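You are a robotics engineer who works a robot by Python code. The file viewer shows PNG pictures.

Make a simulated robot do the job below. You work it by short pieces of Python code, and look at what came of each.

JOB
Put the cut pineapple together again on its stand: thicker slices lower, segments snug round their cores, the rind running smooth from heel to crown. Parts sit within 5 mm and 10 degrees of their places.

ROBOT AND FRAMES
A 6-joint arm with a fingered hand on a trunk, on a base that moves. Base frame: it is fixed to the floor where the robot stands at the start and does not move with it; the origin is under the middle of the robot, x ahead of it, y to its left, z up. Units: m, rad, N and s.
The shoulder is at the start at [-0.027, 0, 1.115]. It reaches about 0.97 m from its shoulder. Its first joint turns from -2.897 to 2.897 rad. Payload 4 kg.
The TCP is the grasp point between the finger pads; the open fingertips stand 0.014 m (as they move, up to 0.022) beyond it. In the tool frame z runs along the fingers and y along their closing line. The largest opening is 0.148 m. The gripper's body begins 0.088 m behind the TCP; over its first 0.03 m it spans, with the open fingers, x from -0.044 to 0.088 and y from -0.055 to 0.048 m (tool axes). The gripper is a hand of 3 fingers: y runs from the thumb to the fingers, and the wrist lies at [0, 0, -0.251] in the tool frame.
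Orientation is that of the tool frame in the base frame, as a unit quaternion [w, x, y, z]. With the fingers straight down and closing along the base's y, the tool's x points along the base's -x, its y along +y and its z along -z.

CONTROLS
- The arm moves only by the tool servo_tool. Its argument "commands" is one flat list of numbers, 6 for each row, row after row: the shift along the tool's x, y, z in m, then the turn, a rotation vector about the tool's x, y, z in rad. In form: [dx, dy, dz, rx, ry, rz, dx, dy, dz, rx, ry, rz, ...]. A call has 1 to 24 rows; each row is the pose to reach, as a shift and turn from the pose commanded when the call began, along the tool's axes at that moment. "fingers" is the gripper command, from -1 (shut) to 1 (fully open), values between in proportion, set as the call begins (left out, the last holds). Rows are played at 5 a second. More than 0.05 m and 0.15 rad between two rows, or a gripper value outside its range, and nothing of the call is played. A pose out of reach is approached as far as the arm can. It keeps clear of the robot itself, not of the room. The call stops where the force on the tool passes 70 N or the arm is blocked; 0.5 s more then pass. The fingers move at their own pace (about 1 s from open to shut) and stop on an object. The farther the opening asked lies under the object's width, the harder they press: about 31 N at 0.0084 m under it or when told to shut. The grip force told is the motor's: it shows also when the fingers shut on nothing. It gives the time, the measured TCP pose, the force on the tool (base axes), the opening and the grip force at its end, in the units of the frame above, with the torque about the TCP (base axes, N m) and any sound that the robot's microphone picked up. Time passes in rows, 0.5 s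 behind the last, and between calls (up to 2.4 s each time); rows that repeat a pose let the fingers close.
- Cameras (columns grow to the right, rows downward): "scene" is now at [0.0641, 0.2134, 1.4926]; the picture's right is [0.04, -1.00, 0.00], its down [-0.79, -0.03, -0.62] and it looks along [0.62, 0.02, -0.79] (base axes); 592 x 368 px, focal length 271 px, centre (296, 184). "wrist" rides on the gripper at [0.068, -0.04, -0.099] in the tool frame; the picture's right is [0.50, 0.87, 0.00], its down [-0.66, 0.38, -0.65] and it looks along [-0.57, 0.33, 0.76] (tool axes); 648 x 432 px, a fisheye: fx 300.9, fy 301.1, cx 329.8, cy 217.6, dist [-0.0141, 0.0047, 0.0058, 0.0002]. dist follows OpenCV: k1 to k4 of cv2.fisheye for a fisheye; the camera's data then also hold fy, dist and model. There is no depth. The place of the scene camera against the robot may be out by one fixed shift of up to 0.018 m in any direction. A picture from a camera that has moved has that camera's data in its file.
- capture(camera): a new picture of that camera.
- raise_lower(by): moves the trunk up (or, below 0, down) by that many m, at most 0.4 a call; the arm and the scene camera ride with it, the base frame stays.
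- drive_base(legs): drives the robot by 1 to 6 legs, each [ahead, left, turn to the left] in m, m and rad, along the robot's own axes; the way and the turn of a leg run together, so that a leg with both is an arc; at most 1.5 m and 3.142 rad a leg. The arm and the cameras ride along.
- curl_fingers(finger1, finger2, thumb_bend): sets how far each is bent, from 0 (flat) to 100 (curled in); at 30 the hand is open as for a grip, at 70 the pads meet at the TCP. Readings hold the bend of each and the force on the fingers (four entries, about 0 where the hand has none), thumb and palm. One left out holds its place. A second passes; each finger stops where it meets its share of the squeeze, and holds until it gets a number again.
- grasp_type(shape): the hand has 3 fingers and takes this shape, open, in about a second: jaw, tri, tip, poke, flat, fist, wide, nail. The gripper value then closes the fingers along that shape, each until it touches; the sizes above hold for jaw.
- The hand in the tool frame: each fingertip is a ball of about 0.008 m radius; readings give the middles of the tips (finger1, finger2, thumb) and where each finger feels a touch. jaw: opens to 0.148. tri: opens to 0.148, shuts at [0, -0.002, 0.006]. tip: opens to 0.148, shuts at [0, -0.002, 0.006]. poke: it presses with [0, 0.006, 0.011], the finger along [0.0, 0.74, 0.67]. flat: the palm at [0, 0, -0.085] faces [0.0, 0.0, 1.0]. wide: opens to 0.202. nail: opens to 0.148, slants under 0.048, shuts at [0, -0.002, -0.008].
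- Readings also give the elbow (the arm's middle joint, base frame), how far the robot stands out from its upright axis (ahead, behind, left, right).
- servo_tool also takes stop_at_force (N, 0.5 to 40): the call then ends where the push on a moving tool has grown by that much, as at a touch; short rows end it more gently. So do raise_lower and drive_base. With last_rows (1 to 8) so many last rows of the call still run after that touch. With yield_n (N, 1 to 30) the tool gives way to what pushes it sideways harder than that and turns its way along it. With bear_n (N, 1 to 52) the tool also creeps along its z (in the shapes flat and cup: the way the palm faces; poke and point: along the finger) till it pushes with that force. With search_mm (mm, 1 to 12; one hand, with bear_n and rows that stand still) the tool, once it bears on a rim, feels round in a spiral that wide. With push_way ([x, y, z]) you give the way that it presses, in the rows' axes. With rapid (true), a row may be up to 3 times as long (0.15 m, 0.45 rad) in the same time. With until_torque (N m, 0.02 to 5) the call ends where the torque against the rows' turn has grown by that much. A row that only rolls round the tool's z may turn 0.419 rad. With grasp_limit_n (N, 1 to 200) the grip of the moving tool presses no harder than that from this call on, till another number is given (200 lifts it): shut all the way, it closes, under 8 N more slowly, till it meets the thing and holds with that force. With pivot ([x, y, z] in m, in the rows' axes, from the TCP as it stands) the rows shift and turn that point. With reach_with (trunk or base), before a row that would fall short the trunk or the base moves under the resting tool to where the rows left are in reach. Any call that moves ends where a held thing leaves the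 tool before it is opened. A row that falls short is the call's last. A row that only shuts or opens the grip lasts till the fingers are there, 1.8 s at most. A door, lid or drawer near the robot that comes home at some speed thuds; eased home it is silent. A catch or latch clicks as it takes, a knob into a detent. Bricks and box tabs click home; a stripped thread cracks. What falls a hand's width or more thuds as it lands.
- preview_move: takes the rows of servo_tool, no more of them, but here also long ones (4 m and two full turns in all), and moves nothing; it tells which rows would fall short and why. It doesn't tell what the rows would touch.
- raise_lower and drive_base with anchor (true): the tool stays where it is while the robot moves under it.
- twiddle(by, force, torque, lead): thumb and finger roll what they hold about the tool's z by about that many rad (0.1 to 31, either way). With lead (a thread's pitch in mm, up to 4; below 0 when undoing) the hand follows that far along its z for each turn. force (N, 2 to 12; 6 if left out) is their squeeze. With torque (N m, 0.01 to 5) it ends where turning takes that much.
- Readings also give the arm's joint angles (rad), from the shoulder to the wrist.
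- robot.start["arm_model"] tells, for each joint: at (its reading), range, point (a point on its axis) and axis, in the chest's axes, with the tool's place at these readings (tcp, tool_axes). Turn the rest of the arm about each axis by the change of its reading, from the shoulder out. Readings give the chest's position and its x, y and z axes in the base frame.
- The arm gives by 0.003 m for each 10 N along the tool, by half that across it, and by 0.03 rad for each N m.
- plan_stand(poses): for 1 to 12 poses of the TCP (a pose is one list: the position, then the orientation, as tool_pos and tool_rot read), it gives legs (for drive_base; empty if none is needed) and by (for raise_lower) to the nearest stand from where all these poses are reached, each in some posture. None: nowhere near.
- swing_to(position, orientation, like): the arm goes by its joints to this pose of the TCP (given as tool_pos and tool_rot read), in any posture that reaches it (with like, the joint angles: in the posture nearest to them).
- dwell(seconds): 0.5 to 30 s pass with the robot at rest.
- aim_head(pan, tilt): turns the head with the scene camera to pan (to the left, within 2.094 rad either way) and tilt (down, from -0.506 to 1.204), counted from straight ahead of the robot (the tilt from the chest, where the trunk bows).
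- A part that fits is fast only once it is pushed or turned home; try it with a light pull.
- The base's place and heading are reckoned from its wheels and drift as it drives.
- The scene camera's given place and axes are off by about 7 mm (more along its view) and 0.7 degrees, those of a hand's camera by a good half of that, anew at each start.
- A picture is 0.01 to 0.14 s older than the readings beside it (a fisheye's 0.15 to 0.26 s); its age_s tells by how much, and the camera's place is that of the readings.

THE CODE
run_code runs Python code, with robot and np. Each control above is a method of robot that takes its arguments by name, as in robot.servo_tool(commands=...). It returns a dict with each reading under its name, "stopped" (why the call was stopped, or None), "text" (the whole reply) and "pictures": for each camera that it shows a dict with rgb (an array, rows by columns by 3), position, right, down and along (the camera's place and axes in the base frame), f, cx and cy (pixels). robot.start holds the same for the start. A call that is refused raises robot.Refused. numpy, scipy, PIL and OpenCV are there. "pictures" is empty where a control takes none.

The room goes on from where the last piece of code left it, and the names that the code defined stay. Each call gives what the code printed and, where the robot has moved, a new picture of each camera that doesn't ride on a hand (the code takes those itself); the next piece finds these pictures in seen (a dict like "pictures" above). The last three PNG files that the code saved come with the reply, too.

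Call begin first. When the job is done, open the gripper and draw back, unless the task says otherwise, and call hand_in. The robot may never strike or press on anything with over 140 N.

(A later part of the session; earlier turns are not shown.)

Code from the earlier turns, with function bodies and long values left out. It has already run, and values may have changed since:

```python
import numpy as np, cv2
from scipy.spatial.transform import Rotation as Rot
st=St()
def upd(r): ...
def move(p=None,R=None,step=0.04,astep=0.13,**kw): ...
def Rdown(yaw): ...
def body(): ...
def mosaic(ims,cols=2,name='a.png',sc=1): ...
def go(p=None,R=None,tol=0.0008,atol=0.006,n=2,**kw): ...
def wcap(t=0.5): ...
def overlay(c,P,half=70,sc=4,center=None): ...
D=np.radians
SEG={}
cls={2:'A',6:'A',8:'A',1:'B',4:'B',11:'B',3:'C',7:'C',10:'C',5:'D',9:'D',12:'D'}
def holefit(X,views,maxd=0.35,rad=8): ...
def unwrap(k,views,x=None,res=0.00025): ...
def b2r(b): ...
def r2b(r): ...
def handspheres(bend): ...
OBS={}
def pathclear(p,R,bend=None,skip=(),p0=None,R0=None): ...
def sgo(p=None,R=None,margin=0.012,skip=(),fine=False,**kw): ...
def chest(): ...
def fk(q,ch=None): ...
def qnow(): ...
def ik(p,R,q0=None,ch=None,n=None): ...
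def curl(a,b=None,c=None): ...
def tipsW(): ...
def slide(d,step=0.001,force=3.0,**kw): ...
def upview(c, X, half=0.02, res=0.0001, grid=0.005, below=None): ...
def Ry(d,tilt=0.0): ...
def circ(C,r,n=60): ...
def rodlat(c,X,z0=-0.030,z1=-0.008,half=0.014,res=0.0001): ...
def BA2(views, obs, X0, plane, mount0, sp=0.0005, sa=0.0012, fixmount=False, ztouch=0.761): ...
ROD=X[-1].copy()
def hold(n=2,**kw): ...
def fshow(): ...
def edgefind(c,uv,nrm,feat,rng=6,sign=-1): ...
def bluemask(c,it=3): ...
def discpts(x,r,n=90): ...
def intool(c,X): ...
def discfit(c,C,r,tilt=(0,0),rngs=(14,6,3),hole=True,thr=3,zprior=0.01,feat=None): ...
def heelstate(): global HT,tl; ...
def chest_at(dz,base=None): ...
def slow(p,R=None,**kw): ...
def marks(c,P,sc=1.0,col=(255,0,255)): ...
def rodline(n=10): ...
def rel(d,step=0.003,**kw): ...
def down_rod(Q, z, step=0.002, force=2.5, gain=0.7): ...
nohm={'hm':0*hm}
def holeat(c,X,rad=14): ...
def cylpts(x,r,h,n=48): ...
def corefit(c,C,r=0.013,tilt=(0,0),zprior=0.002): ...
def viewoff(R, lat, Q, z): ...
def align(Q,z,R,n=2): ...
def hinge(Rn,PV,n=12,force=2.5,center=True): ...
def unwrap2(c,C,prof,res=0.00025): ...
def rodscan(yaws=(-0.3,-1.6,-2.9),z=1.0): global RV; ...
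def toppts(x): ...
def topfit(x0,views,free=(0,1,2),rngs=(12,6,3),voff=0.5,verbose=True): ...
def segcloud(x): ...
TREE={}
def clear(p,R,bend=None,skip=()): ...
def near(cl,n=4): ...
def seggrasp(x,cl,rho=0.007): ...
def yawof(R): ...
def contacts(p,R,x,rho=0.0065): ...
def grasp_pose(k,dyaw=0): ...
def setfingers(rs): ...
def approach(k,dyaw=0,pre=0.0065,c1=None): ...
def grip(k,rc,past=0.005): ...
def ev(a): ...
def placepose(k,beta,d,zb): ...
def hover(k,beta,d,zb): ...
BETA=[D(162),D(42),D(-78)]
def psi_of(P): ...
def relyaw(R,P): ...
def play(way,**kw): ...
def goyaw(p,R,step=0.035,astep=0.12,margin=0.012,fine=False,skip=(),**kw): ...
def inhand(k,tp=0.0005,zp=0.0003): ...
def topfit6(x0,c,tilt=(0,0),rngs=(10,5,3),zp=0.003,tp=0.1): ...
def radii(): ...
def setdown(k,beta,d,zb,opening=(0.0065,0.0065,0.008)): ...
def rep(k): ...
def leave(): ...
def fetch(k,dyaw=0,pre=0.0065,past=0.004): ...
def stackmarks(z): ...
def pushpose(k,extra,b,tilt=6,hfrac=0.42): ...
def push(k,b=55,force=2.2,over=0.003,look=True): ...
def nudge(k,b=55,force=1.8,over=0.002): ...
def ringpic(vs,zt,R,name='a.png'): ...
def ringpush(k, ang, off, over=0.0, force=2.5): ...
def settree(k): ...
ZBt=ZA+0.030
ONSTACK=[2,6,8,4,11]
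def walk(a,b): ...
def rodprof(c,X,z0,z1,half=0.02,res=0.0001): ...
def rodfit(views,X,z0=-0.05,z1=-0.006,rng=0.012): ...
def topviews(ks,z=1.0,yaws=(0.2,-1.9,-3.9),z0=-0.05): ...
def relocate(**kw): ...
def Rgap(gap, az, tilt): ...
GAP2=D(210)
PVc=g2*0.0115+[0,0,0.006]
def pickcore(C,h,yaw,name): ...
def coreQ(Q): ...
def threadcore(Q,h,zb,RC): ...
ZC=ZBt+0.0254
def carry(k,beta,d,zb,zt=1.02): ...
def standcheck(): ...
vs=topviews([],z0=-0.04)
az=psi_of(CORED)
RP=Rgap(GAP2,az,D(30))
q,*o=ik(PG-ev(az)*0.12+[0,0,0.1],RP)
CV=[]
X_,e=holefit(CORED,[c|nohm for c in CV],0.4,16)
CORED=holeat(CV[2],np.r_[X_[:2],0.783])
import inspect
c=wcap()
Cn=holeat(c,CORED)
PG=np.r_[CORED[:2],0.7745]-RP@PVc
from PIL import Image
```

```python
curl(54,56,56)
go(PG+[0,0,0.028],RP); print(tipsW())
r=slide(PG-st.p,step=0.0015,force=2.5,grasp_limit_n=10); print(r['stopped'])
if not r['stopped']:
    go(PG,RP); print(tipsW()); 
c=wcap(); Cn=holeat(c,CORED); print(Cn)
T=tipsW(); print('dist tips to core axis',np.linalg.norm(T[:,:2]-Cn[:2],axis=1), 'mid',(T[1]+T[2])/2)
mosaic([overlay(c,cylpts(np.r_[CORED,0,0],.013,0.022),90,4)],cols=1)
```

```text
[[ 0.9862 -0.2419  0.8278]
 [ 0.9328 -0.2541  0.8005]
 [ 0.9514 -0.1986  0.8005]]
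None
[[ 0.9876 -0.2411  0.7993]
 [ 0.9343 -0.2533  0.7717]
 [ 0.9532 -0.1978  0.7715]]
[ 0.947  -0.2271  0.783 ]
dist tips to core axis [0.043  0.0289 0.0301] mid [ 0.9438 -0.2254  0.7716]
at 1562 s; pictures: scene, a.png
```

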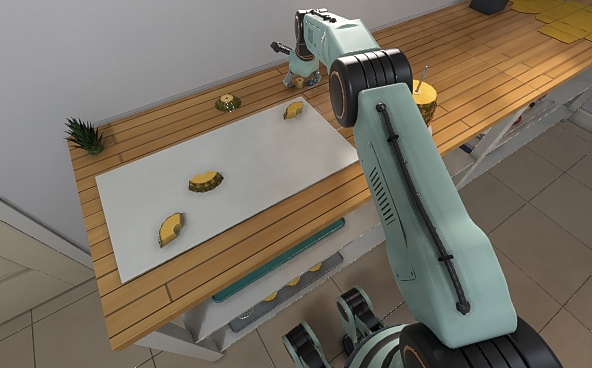

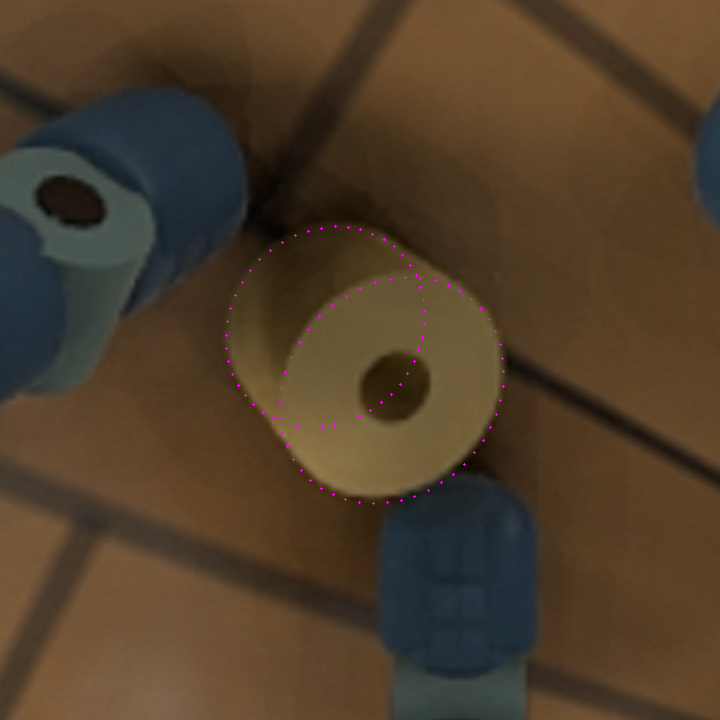

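```python
upd(robot.curl_fingers(finger2=59.5,thumb_bend=59.5)); fshow()
upd(robot.curl_fingers(finger2=63.5,thumb_bend=63.5)); fshow()
c0=wcap(); Cn=holeat(c0,CORED); Q=intool(c0,Cn); print(Cn,Q)
T=tipsW(); print('dist tips to core axis',np.linalg.norm(T[:,:2]-Cn[:2],axis=1), 'mid',(T[1]+T[2])/2)
OBS.pop('coreD')
r=move(st.p+[0,0,0.025],step=0.005); print(r['stopped']); fshow()
c=wcap(); C0=holeat(c,c['tp2']+c['tR2']@Q); print(C0,intool(c,C0))
mosaic([overlay(c0,cylpts(np.r_[Cn,0,0],.013,0.022),90,4),overlay(c,cylpts(np.r_[C0,0,0],.013,0.022),90,4)],cols=2)
```

```text
bend [54.0, 59.0, 59.0] ff [0.0, 0.0, 0.0, 0.0, 0.1, 0.0] gf 0.1 F [ 0.2644 -0.1417 -0.2   ] tips [[0.0328, 0.019, 0.0055], [-0.0256, 0.0145, 0.006], [-0.0003, -0.0289, 0.0066]] {}
bend [54.0, 62.0, 63.0] ff [0.1, 2.5, 0.0, 0.1, 2.5, 0.1] gf 2.1 F [-0.0346  0.3589 -0.2   ] tips [[0.0328, 0.019, 0.0055], [-0.0185, 0.0115, 0.0065], [-0.0003, -0.0211, 0.0059]] {'touch': [None, [-0.0146, 0.0064, 0.0076], [-0.0035, -0.0151, 0.0062]]}
[ 0.9477 -0.2285  0.783 ] [-0.006  -0.0025 -0.0012]
dist tips to core axis [0.0419 0.0173 0.0188] mid [ 0.9482 -0.2278  0.7747]
None
bend [54.0, 62.0, 63.0] ff [0.1, 3.3, 0.1, 0.1, 3.3, 0.0] gf 3.2 F [ 0.5634 -0.6423 -1.    ] tips [[0.0328, 0.019, 0.0055], [-0.0189, 0.0108, 0.0066], [0.0, -0.02, 0.0051]] {'touch': [None, [-0.0159, 0.0059, 0.007], [-0.0028, -0.0153, 0.0063]]}
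[ 0.9467 -0.2281  0.8079] [-0.0061 -0.0025 -0.0013]
at 1567 s; pictures: scene, a.png
```

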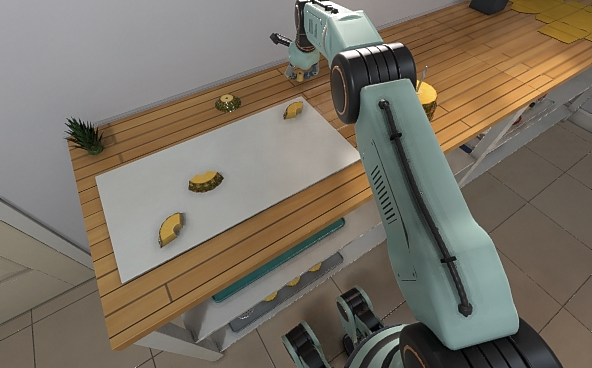

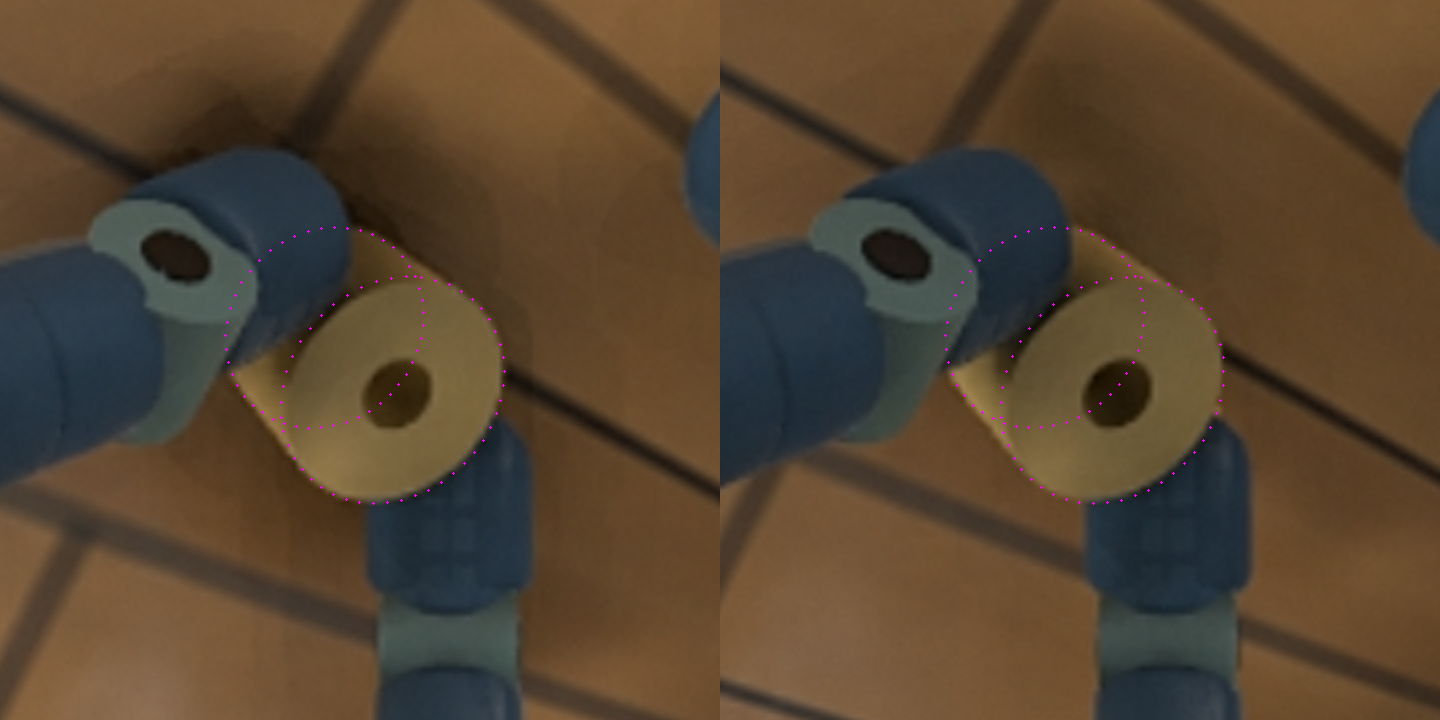

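```python
print(st.r['joint angles'], st.r['chest'] if 'chest' in st.r else st.r.keys())
from scipy.spatial.transform import Rotation as Rot
for xy in [(0.83,-0.03),(0.84,0.0),(0.82,-0.03),(0.80,-0.04)]:
    a2=np.arctan2(xy[1]-0.03,xy[0]-0.175); R2=Rgap(GAP2,a2,D(30))
    p2=np.r_[xy,0.766+0.022]-R2@Q
    print(xy,np.degrees(a2).round(1),p2,ik(p2,R2),clear(p2+[0,0,0.003],R2))
```

```text
[0.346, 0.946, 0.0, 0.67, 0.082, 0.796, 1.031] dict_keys(['stopped', 'text', 'time_s', 'tool_pos', 'tool_rot', 'wrist_force', 'mean force', 'ft_torque', 'width', 'gripper_force', 'shape', 'bend', 'finger forces', 'fingertips', 'touch', 'joint angles', 'elbow', 'trunk travel left (down, up)', 'robot x, y, heading', 'stands out', 'chest position', 'chest axes', 'head pan, tilt', 'pictures'])
(0.83, -0.03) -5.2 [ 0.8362 -0.0298  0.7901] (array([0.1121, 0.4816, 1.6393, 0.0991, 0.2845, 0.9515]), 0.0, array([2.53, 1.19, 0.8 , 2.74, 1.3 , 1.99]), 0.28) {'rod': np.float64(0.3043035657170313), 'table': np.float64(0.013247119512954653), 'wall': np.float64(0.20502845553034976), 'board': np.float64(0.008247119512954648), 'plate': np.float64(0.2500213116779717), 'cap': np.float64(0.07470927033264999), 'crown': np.float64(0.3250282805853282), 'stack': np.float64(0.2637754533896565), 'core': np.float64(0.26918484920429314), 's5': np.float64(0.039829429886165266), 's9': np.float64(inf)}
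(0.84, 0.0) -2.6 [0.8462 0.0005 0.7901] (array([0.0641, 0.4971, 1.607 , 0.0631, 0.2998, 0.9818]), 0.0, array([2.53, 1.19, 0.79, 2.75, 1.29, 1.99]), 0.3) {'rod': np.float64(0.33031839728519785), 'table': np.float64(0.013247119512954653), 'wall': np.float64(0.1949375603924295), 'board': np.float64(0.008247119512954648), 'plate': np.float64(0.28011766750158335), 'cap': np.float64(0.05882102363506438), 'crown': np.float64(0.2953655659958862), 'stack': np.float64(0.2925690380454247), 'core': np.float64(0.2938384194575863), 's5': np.float64(inf), 's9': np.float64(inf)}
(0.82, -0.03) -5.3 [ 0.8262 -0.0298  0.7901] (array([0.1138, 0.4607, 1.6806, 0.1083, 0.2642, 0.942 ]), 0.0, array([2.53, 1.2 , 0.81, 2.73, 1.3 , 1.99]), 0.26) {'rod': np.float64(0.30178639680151287), 'table': np.float64(0.013247119512954653), 'wall': np.float64(0.21503258186342578), 'board': np.float64(0.008247119512954648), 'plate': np.float64(0.24492311115208437), 'cap': np.float64(0.08383562963934021), 'crown': np.float64(0.3291176535587571), 'stack': np.float64(0.25963622038174544), 'core': np.float64(0.266811025319712), 's5': np.float64(0.04190591202762703), 's9': np.float64(inf)}
(0.8, -0.04) -6.4 [ 0.8062 -0.0399  0.7901] (array([0.1338, 0.4228, 1.7561, 0.1432, 0.2279, 0.9085]), 0.0, array([2.53, 1.2 , 0.81, 2.71, 1.3 , 1.99]), 0.23) {'rod': np.float64(0.28972014701764043), 'table': np.float64(0.013247119512954653), 'wall': np.float64(0.23509527490036053), 'board': np.float64(0.008247119512954648), 'plate': np.float64(0.22689228689423108), 'cap': np.float64(0.10569942365329513), 'crown': np.float64(0.346156727850138), 'stack': np.float64(0.24380712009257915), 'core': np.float64(0.2518999700874594), 's5': np.float64(0.0407711311220153), 's9': np.float64(inf)}
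at 1567 s; pictures: none, as the robot has not moved
```

```python
xy=(0.82,-0.03); a2=np.arctan2(xy[1]-0.03,xy[0]-0.175); R2=Rgap(GAP2,a2,D(30))
p2=np.r_[xy,0.766+0.022]-R2@Q
sgo(st.p+[0,0,0.035],step=0.01)
sgo(p2+[0,0,0.055],R2,step=0.02,astep=0.05)
sgo(p2+[0,0,0.012],R2,step=0.01,fine=True)
c=wcap(); C0=holeat(c,c['tp2']+c['tR2']@Q); Qv=intool(c,C0); print(C0,Qv); fshow()
x,e,n=corefit(c,C0,zprior=0.004); print(x,e,n)
mosaic([overlay(c,cylpts(np.r_[C0,0,0],.013,0.022),90,4)],cols=1)
```

```text
[ 0.8195 -0.0304  0.7995] [-0.0061 -0.0025 -0.0013]
bend [54.0, 62.0, 63.0] ff [0.1, 3.2, 0.0, 0.0, 3.2, 0.1] gf 3.6 F [-0.617   0.3307  0.1   ] tips [[0.0328, 0.019, 0.0055], [-0.0189, 0.0108, 0.0066], [0.0, -0.02, 0.0051]] {'touch': [None, [-0.0159, 0.0062, 0.007], [-0.0032, -0.0155, 0.0064]]}
[ 0.8193 -0.0292  0.8015  0.1326 -0.013 ] 0.23554387256592493 55
at 1574 s; pictures: scene, a.png
```

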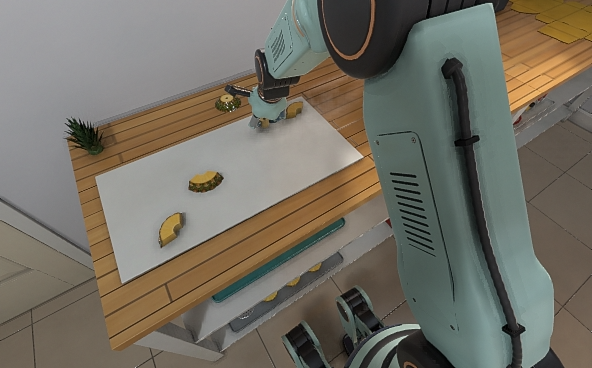

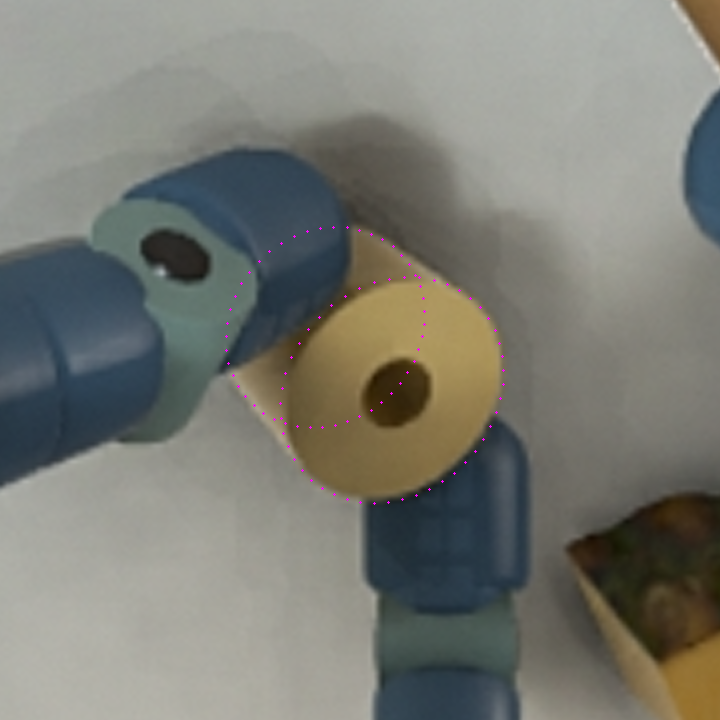

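```python
r=slide([0,0,-0.0145],step=0.0007,force=1.5); print(r['stopped'],st.p+st.R@Q,tipsW())
upd(robot.curl_fingers(finger2=60,thumb_bend=60)); upd(robot.curl_fingers(finger2=56.5,thumb_bend=56.5)); fshow()
c=wcap(); C=holeat(c,np.r_[xy,0.788]); print(C)
move(st.p+[0,0,0.03],step=0.005)
OBS['coreD']=(C,.013,C[2])
sgo(st.p+[0,0,0.1],step=0.02)
r=upd(robot.raise_lower(by=0.16,anchor=True)); print(r['stopped'],r['chest position'],st.p)
c2=wcap()
mosaic([overlay(c,cylpts(np.r_[C,0,0],.013,0.022),90,4),overlay(c2,cylpts(np.r_[C,0,0],.013,0.022),90,4)],cols=2)
```

```text
STOPPED: stopped in row 20: the force on the tool changed by as much as was asked; the commanded pose now lies on the row's line, as far along as the tool got
stopped in row 20: the force on the tool changed by as much as was asked; the commanded pose now lies on the row's line, as far along as the tool got [ 0.8186 -0.0294  0.7873] [[ 0.8602 -0.0326  0.8037]
 [ 0.818  -0.0472  0.7785]
 [ 0.8204 -0.0114  0.7801]]
bend [54.0, 56.0, 56.0] ff [0.0, 0.0, 0.0, 0.0, 0.0, 0.0] gf 0.0 F [0.5479 0.3871 0.5   ] tips [[0.0328, 0.019, 0.0055], [-0.0296, 0.0174, 0.0062], [0.0002, -0.033, 0.0062]] {}
[ 0.8178 -0.0288  0.788 ]
None [0.1097, 0.1014, 1.1163] [ 0.8252 -0.0305  0.9211]
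at 1588 s; pictures: scene, a.png
```

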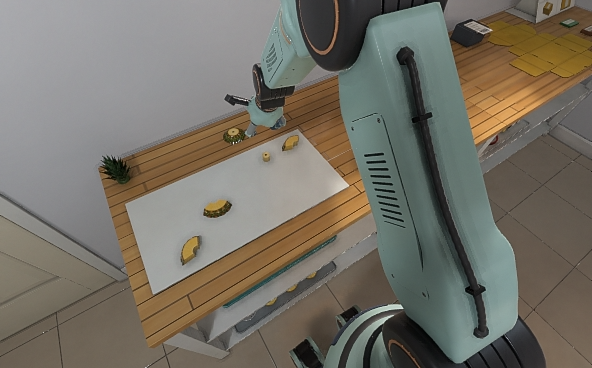

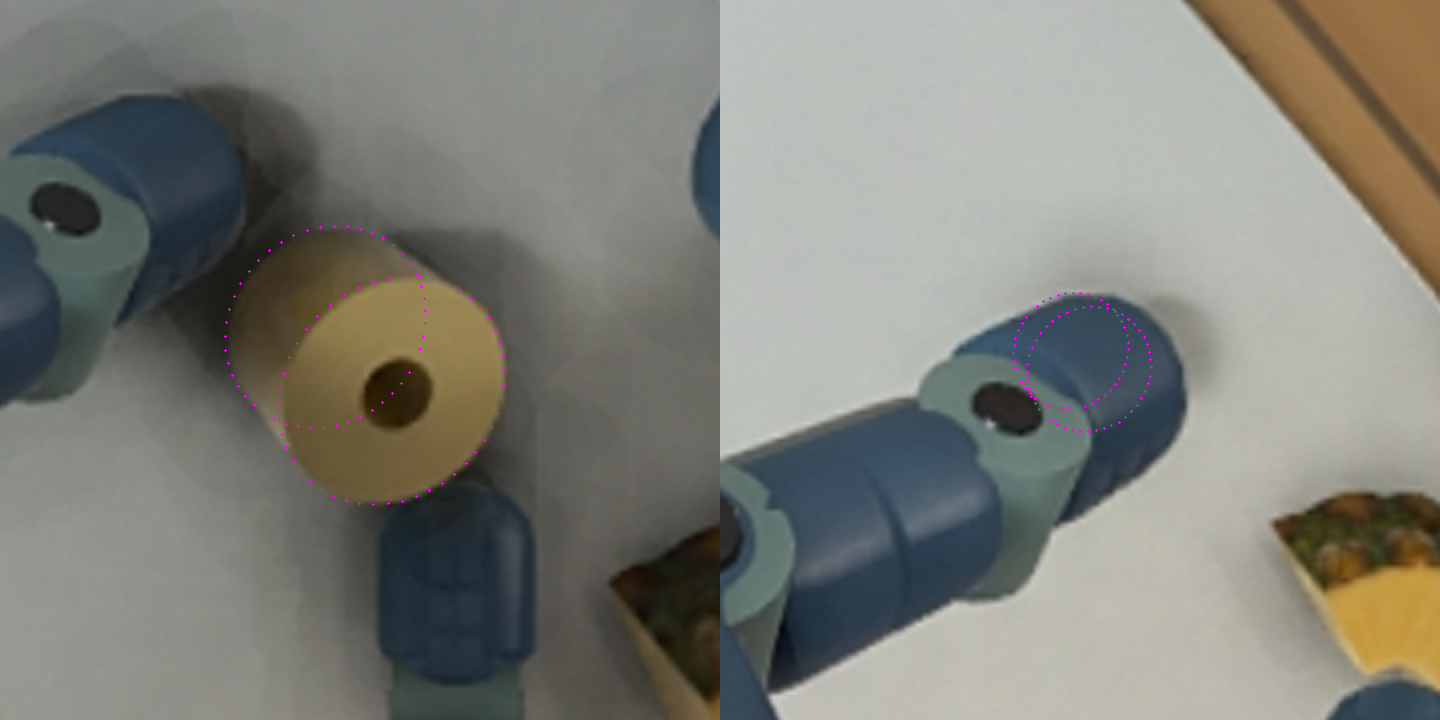

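```python
for P,y in [(np.r_[(st.p[:2]*0.3+C[:2]*0.7),1.0],-1.57),(np.r_[C[:2],C[2]+0.045],-0.67),(np.r_[C[:2],C[2]+0.045],-2.47),(C,-1.57)]:
    print(P,ik(P,Rdown(y)))
curl(50)
Q=pickcore(C,0.022,-1.57,'coreD')
```

```text
[ 0.8206 -0.029   1.    ] (array([ 0.1114,  0.7221,  1.0328,  0.0168,  1.2433, -0.1126]), 0.0, array([2.72, 1.34, 0.88, 2.65, 0.76, 2.21]), 0.27)
[ 0.8178 -0.0288  0.833 ] (array([ 0.1074,  0.9241,  1.1425,  0.0191,  0.9315, -1.0147]), 0.0, array([2.69, 1.14, 0.87, 2.43, 1.08, 1.99]), 0.22)
[ 0.8178 -0.0288  0.833 ] (array([0.1073, 0.9241, 1.1424, 0.0191, 0.9316, 0.7853]), 0.0, array([2.75, 1.14, 0.92, 2.75, 1.08, 2.1 ]), 0.3)
[ 0.8178 -0.0288  0.788 ] (array([ 0.1063,  1.0037,  1.1204,  0.0198,  0.8739, -0.1149]), 0.0, array([2.72, 1.06, 0.88, 2.6 , 1.13, 2.23]), 0.24)
core [ 0.8189 -0.0302  0.788 ] [array([-0.7,  0.6]), array([-0.7, -0.7])]
[ 0.0002 -0.0009 -0.0024]
bend [64.0, 64.0, 64.0] ff [2.0, 1.3, 0.1, 0.1, 1.2, 0.0] gf 1.9 F [ 0.3117 -0.0536 -0.1   ] tips [[0.0166, 0.0102, 0.0076], [-0.0173, 0.0097, 0.0059], [0.0, -0.0194, 0.0062]] {'touch': [[0.0122, 0.0061, 0.0068], [-0.0112, 0.0072, 0.0067], [0.0011, -0.013, 0.0063]]}
[-0.0006 -0.     -0.0024]
at 1612 s; pictures: scene, a.png
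```

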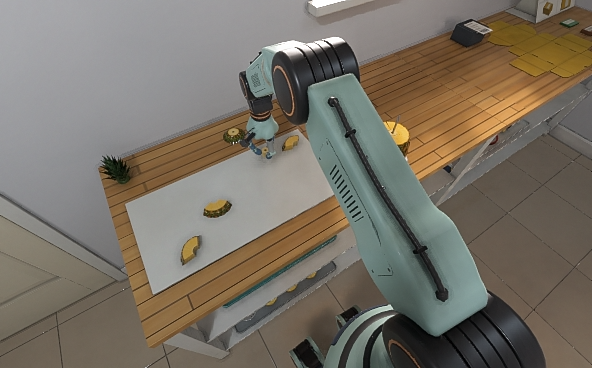

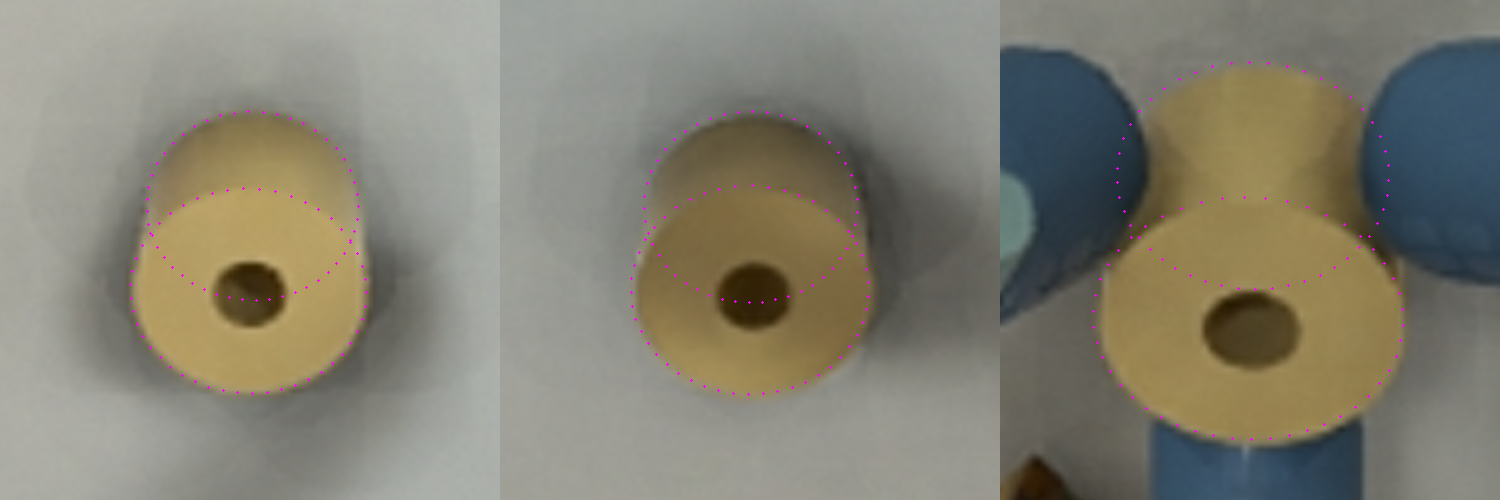

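```python
curl(65.5); fshow(); Qv=coreQ(Q)
c=wcap(); Q=intool(c,holeat(c,c['tp2']+c['tR2']@Q)); print(Q)
print(ZC,ROD)
c,c2=threadcore(Q,0.022,ZC,Rdown(-2.2))
print(st.r['stopped'], st.p+st.R@Q)
mosaic([overlay(c,cylpts(np.r_[c['tp2']+c['tR2']@Q,0,0],.013,0.022),90,4),overlay(c2,cylpts(np.r_[c2['tp2']+c2['tR2']@Q,0,0],.013,0.022),90,4)],cols=2)
```

```text
bend [63.0, 64.0, 65.0] ff [3.4, 3.7, 0.1, 0.0, 4.5, 0.1] gf 5.7 F [-0.5352  0.0599  0.    ] tips [[0.0169, 0.0104, 0.0075], [-0.0159, 0.0098, 0.0069], [0.0005, -0.0173, 0.0051]] {'touch': [[0.0113, 0.0077, 0.007], [-0.0112, 0.0067, 0.0068], [0.001, -0.0107, 0.0067]]}
vision [-0.0012  0.0026  0.0005] tilt [-0.0298  0.0443] fit 0.23 61 touch mean [0.0006 0.001  0.0065]
[ 0.001   0.0011 -0.0024]
0.8962 [ 0.6095 -0.363   0.9646]
rod [ 0.61   -0.3635] (offset mm, score, rival) [(-0.0, 6.5, 2.2), (-0.0, 8.0, 2.7)]
[ 0.6095 -0.363   0.9646]
align err mm [-0.  -0.3]
[ 0.0009  0.0017 -0.0024]
at [ 0.6098 -0.3634  0.9553] off mm [ 0.1 -0.2] F [0.4188 0.5697 0.    ] ff [3.5, 3.7, 0.1, 0.0, 4.4, 0.1]
at [ 0.6096 -0.3636  0.9297] off mm [-0.2 -0.4] F [ 0.7495  1.1867 -0.7   ] ff [3.9, 3.6, 0.0, 0.0, 4.6, 0.0]
at [ 0.6094 -0.362   0.9222] off mm [-0.3  1.2] F [-0.0472 -0.0881  0.6   ] ff [3.8, 3.9, 0.0, 0.0, 4.4, 0.0]
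STOPPED: stopped in row 11: the force on the tool changed by as much as was asked; the commanded pose now lies on the row's line, as far along as the tool got
at [ 0.61   -0.3641  0.919 ] off mm [ 0.3 -0.9] F [ 0.1573 -0.765   0.7   ] ff [1.8, 1.4, 0.0, 0.1, 1.1, 0.0]
None [ 0.6096 -0.3612  0.9192]
at 1642 s; pictures: scene, a.png
```

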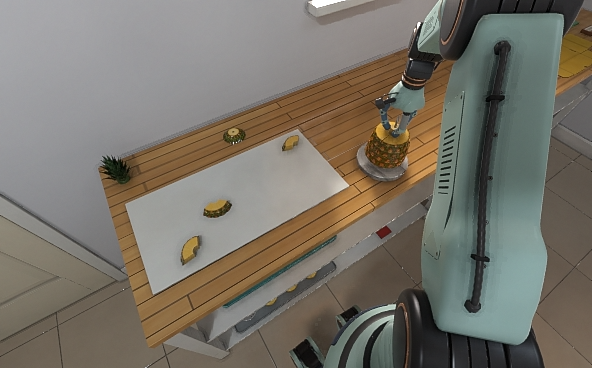

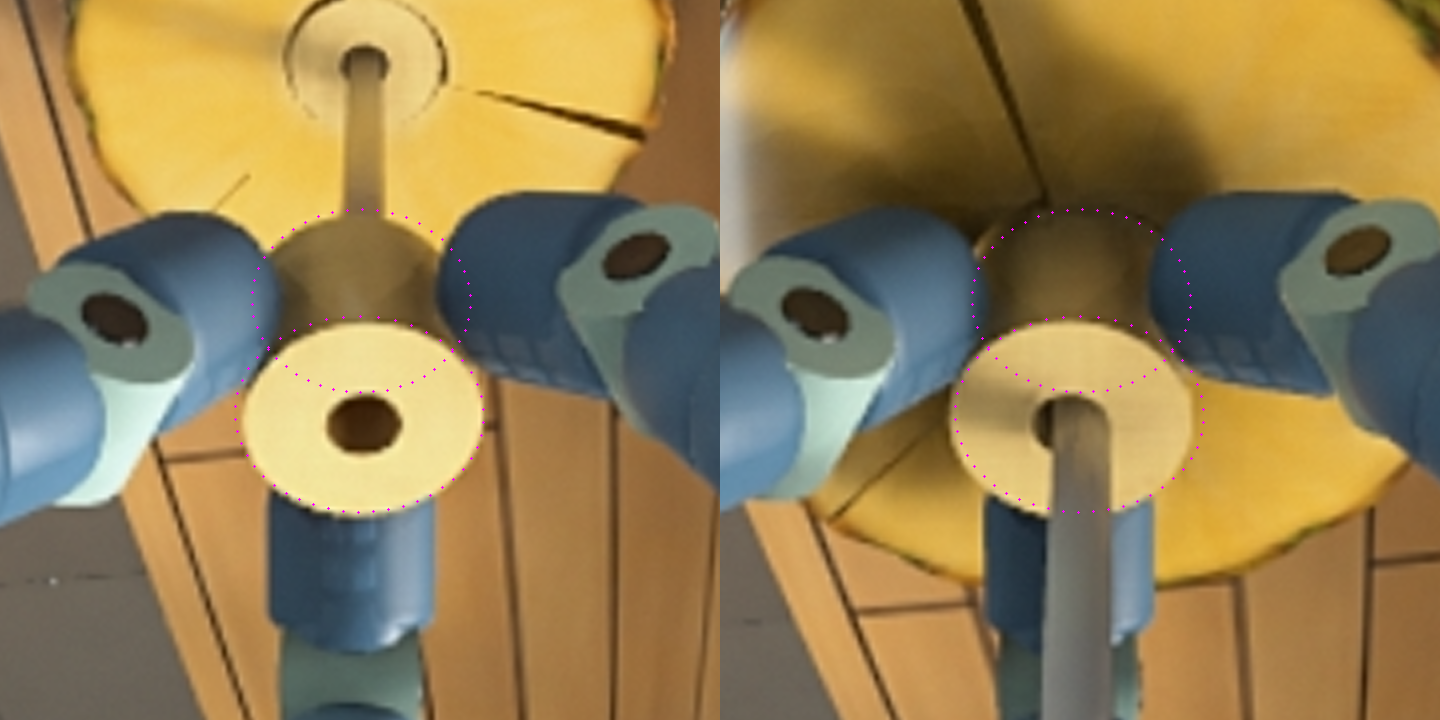

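```python
curl(60); curl(52); fshow()
move(st.p+[0,0,0.03],step=0.006); move(np.r_[st.p[:2],1.01],step=0.015)
c=wcap()
ZD=ZC+0.022
OBS['coreTop']=(ROD,0.013,ZD)
mosaic([overlay(c,cylpts(np.r_[ROD[:2],ZD,0,0],.013,0.022),110,3)],cols=1)
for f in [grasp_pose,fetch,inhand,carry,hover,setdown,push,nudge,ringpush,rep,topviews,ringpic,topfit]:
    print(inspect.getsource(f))
print(OBS, list(TREE.keys()), ONSTACK)
for k in (5,9,12,3): print(k,SEG[k])
```

```text
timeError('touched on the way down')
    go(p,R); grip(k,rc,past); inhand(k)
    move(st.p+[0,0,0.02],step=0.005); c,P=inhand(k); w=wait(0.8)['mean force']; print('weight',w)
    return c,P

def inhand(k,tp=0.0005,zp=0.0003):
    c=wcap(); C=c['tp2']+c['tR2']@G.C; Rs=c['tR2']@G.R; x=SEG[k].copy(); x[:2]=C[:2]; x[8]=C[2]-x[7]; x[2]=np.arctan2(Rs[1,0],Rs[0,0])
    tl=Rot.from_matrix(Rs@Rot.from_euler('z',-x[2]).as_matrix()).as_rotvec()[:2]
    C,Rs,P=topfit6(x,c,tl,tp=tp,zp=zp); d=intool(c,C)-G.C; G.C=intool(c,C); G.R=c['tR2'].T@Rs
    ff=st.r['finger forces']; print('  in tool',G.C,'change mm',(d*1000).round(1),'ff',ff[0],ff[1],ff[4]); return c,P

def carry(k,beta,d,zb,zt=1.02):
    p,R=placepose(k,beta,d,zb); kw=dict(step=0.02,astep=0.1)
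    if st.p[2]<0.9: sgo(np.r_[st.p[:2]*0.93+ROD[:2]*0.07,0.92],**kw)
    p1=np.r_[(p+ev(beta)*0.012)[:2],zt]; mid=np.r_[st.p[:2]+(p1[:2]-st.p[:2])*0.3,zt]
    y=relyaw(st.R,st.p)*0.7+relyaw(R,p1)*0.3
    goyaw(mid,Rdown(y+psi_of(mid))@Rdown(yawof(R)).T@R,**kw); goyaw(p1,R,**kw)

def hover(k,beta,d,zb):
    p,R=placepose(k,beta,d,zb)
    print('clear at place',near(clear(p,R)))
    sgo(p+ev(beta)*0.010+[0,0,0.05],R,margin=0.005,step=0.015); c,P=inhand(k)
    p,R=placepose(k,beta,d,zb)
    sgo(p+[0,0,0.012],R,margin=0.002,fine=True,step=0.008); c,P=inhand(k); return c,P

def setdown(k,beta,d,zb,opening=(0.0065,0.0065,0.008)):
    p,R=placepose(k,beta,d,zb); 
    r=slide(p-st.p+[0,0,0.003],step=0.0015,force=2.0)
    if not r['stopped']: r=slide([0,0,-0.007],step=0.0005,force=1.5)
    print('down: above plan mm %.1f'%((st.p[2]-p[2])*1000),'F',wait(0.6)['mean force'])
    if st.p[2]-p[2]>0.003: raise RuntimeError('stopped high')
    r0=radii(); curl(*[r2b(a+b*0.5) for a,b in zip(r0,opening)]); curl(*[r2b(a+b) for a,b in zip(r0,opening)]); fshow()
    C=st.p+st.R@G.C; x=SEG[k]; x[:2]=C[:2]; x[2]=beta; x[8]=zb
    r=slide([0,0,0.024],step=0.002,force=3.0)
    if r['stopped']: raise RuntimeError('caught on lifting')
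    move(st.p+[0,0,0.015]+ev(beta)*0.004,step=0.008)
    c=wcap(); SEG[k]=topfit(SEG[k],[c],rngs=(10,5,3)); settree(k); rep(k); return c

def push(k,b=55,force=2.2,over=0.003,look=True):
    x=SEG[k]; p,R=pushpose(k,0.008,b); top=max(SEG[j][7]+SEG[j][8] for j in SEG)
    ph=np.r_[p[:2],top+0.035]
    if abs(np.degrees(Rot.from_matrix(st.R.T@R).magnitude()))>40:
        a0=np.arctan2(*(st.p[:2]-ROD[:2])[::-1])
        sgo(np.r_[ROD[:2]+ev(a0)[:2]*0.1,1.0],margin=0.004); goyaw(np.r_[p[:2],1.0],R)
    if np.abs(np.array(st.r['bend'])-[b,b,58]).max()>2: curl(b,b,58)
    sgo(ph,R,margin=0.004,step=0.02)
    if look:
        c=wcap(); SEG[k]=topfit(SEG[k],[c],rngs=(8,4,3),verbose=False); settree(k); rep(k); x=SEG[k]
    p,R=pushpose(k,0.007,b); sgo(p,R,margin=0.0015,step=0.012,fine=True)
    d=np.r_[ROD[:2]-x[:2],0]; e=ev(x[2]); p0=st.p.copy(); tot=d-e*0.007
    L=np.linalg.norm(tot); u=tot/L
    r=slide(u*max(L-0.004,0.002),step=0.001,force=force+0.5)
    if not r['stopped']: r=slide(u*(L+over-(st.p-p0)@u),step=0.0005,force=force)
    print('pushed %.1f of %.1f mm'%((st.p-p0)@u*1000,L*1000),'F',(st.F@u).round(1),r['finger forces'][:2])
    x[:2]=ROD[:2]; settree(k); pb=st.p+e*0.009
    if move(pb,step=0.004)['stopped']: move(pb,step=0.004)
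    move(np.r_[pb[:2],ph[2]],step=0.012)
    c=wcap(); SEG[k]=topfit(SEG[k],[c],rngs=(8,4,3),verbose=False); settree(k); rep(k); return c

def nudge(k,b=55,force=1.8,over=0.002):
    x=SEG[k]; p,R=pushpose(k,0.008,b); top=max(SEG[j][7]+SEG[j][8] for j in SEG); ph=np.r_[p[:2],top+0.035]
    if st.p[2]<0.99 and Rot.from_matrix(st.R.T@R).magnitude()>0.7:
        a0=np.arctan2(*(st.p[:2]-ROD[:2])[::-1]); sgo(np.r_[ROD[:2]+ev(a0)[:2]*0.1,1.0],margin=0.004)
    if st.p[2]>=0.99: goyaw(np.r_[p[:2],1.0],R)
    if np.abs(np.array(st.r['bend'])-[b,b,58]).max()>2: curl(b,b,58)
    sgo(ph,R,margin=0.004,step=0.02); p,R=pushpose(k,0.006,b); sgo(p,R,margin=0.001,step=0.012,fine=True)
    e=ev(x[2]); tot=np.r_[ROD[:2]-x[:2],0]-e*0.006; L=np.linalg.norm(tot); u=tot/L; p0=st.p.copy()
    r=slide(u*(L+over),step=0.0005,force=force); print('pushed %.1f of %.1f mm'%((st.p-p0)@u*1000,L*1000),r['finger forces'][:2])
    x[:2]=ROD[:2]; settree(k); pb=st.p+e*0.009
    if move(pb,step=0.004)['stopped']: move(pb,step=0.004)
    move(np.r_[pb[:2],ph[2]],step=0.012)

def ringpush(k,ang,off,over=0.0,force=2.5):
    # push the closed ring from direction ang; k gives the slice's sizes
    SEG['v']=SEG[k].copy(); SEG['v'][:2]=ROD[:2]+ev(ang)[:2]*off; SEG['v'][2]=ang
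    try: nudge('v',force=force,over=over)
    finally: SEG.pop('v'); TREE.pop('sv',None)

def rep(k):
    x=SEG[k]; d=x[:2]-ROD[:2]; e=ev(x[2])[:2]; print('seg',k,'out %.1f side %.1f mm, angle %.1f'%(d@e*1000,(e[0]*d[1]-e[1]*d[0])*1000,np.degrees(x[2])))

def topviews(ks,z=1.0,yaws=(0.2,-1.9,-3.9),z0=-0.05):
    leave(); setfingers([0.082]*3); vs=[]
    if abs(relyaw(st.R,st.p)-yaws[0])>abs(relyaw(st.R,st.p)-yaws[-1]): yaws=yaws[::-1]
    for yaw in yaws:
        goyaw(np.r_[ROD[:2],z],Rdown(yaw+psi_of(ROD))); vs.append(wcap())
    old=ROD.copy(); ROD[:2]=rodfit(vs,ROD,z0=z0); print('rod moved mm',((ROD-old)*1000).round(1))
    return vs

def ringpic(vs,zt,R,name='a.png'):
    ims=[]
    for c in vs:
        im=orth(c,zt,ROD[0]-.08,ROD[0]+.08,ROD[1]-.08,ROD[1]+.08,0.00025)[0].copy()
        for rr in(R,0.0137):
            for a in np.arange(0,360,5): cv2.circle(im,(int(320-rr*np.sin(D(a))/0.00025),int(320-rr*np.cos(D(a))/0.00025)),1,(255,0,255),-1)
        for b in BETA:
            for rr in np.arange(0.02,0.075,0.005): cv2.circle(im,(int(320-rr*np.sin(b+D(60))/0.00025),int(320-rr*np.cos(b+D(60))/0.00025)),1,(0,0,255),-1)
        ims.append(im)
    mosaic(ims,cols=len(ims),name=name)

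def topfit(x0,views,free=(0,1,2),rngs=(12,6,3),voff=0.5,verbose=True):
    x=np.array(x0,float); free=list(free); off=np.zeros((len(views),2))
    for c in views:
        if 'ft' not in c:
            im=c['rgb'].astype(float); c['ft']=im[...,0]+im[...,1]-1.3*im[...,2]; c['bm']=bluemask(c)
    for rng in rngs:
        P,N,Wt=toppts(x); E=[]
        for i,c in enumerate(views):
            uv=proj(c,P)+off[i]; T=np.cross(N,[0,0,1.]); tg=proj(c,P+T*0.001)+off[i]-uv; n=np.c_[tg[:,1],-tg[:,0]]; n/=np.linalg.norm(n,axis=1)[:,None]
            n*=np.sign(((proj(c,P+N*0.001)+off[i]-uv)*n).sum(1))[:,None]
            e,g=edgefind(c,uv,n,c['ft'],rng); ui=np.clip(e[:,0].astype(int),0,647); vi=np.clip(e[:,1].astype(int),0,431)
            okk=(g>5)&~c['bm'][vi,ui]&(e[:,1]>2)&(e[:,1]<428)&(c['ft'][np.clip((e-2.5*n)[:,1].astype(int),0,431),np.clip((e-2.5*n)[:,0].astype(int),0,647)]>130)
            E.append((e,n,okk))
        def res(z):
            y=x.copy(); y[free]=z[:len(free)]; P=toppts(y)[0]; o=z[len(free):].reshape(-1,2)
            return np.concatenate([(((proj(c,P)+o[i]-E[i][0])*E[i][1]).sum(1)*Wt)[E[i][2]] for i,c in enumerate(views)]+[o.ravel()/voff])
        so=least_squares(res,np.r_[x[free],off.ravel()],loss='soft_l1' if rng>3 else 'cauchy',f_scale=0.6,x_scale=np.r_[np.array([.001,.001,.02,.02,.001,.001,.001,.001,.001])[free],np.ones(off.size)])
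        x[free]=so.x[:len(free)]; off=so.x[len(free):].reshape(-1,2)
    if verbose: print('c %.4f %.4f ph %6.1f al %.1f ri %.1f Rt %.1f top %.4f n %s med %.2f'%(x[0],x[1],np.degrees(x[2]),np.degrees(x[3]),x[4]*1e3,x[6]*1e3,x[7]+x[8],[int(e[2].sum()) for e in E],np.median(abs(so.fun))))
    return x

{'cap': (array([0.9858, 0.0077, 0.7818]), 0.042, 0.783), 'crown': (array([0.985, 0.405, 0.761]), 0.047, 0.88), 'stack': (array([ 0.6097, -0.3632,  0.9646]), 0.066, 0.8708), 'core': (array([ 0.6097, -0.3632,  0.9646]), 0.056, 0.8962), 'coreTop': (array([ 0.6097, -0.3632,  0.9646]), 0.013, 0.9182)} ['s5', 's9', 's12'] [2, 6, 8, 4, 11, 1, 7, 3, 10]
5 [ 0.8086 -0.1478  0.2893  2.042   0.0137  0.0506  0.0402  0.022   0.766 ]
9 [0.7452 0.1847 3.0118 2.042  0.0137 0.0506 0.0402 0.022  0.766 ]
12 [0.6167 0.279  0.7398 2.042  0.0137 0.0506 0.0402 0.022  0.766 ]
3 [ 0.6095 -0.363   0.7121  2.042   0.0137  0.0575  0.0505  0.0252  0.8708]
at 1647 s; pictures: scene, a.png
```

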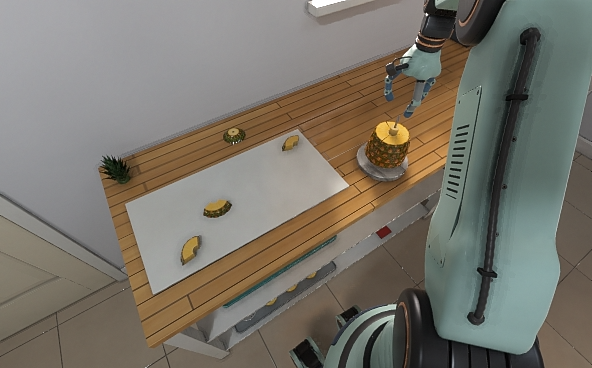

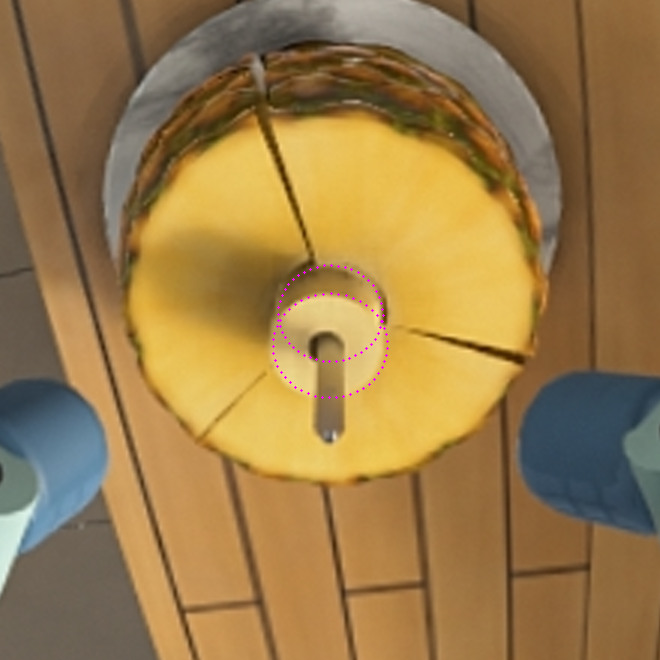

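```python
print(cls[5], cls[3])
p,R,rc=grasp_pose(5); print(p,rc,np.degrees(relyaw(R,p)),ik(p,R), near(clear(p,R,bend=[r2b(a+0.0065) for a in rc])))
c,P=fetch(5)
mosaic([overlay(c,P,130,3)],cols=1)
```

```text
D C
[ 0.834  -0.1402  0.783 ] [0.0325 0.0325 0.0275] -238.3931174461581 (array([0.2647, 1.1396, 0.8465, 0.0442, 1.0165, 2.5708]), 0.0, array([2.1 , 0.92, 0.81, 2.75, 0.91, 0.43]), 0.94) [('board', 3.0), ('s5', 3.7), ('table', 8.0), ('cap', 117.5)]
c 0.8077 -0.1442 ph   17.0 al 117.0 ri 13.7 Rt 40.2 top 0.7880 n [71, 71] med 0.20
moved [-0.9  3.6] 0.4
c 0.8068 -0.1443 ph   17.2 al 117.0 ri 13.7 Rt 40.2 top 0.7880 n [71, 66] med 0.26
contact radii [0.0325 0.0325 0.0275] clear [('board', 3.0), ('s5', 4.1), ('table', 8.0), ('cap', 114.7)] ('board', np.float64(0.003))
bend [56.0, 57.0, 62.0] ff [5.0, 4.4, 0.0, 0.1, 7.2, 0.1] gf 8.3 F [-0.1636  0.5415  0.6   ] tips [[0.0285, 0.0169, 0.0072], [-0.0272, 0.0166, 0.0061], [0.0, -0.0247, 0.0056]] {'touch': [[0.0245, 0.0125, 0.0069], [-0.0244, 0.0118, 0.0061], [0.0007, -0.0188, 0.0094]]}
apex top [ 0.8064 -0.1458  0.7882] ph 17.7 tilt deg [-0. -0.] n 55 med 0.42
  in tool [ 0.0004  0.0277 -0.0041] change mm [1.2 1.  0.1] ff 5.2 4.6 7.5
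apex top [ 0.8065 -0.147   0.8065] ph 18.7 tilt deg [0. 0.] n 60 med 0.50
  in tool [ 0.0015  0.0266 -0.0038] change mm [ 1.1 -1.   0.3] ff 5.0 4.1 6.5
weight [-0.07, -0.01, -0.46]
at 1669 s; pictures: scene, a.png
```

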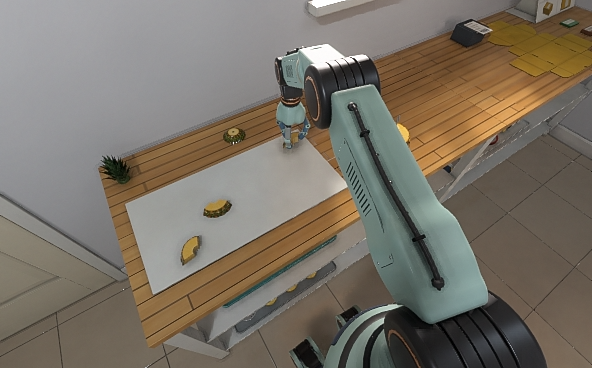

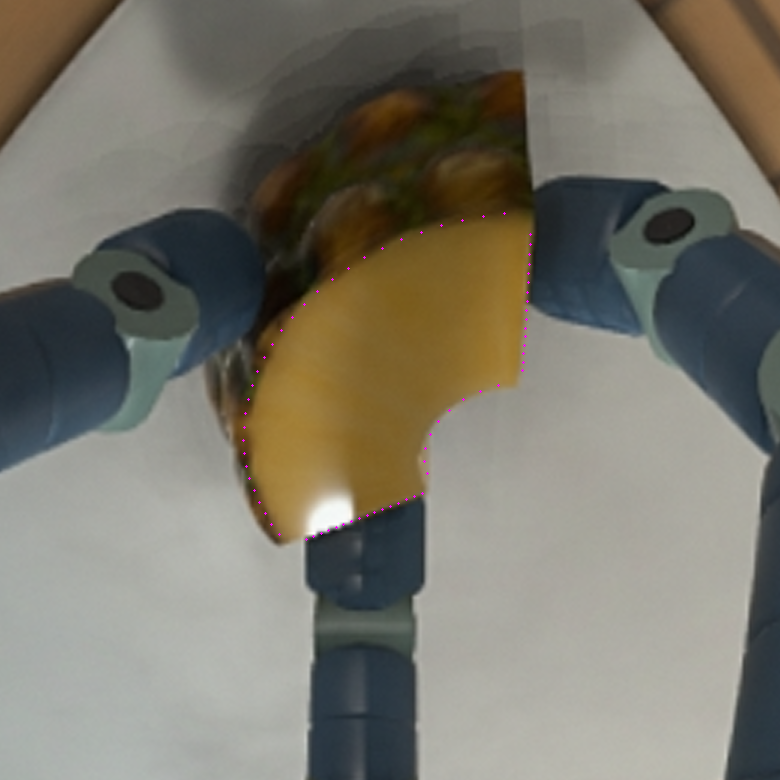

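```python
k=5; beta=BETA[2]; print(np.degrees(BETA))
for d in (0.008,0.011,0.015):
    p,R=placepose(k,beta,d,ZC); print(d,near(clear(p,R)),near(clear(p,R,bend=[r2b(a+0.007) for a in radii()])),np.degrees(relyaw(R,p)))
c,P=inhand(k)
d=0.009
carry(k,beta,d,ZC); c,P=hover(k,beta,d,ZC)
mosaic([overlay(c,P,150,3)],cols=1)
```

```text
[162.  42. -78.]
0.008 [('core', 4.0), ('coreTop', 11.8), ('rod', 21.8), ('stack', 29.4)] [('core', 4.1), ('coreTop', 15.1), ('rod', 25.1), ('stack', 29.3)] 54.99002570784426
0.011 [('core', 4.1), ('coreTop', 13.4), ('rod', 23.4), ('stack', 29.4)] [('core', 4.1), ('coreTop', 16.3), ('rod', 26.3), ('stack', 29.4)] 55.14283216638192
0.015 [('core', 4.1), ('coreTop', 15.6), ('rod', 25.6), ('stack', 29.4)] [('core', 4.1), ('coreTop', 18.1), ('rod', 28.1), ('stack', 29.5)] 55.34467339926062
apex top [ 0.8063 -0.1468  0.8062] ph 18.7 tilt deg [0. 0.] n 58 med 0.51
  in tool [ 0.0013  0.0268 -0.0036] change mm [-0.2  0.2  0.3] ff 4.9 4.1 6.5
clear at place [('core', 4.4), ('coreTop', 12.6), ('rod', 22.6), ('stack', 29.6)]
apex top [ 0.6133 -0.3833  0.9667] ph -77.9 tilt deg [-0.3 -0.1] n 57 med 0.62
  in tool [ 0.0013  0.0264 -0.0036] change mm [ 0.1 -0.3  0. ] ff 5.1 4.1 6.6
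apex top [ 0.6116 -0.372   0.9296] ph -78.5 tilt deg [-0.1  0. ] n 55 med 0.64
  in tool [ 0.0011  0.0264 -0.0035] change mm [-0.2 -0.1  0.1] ff 4.9 4.1 6.6
at 1687 s; pictures: scene, a.png
```

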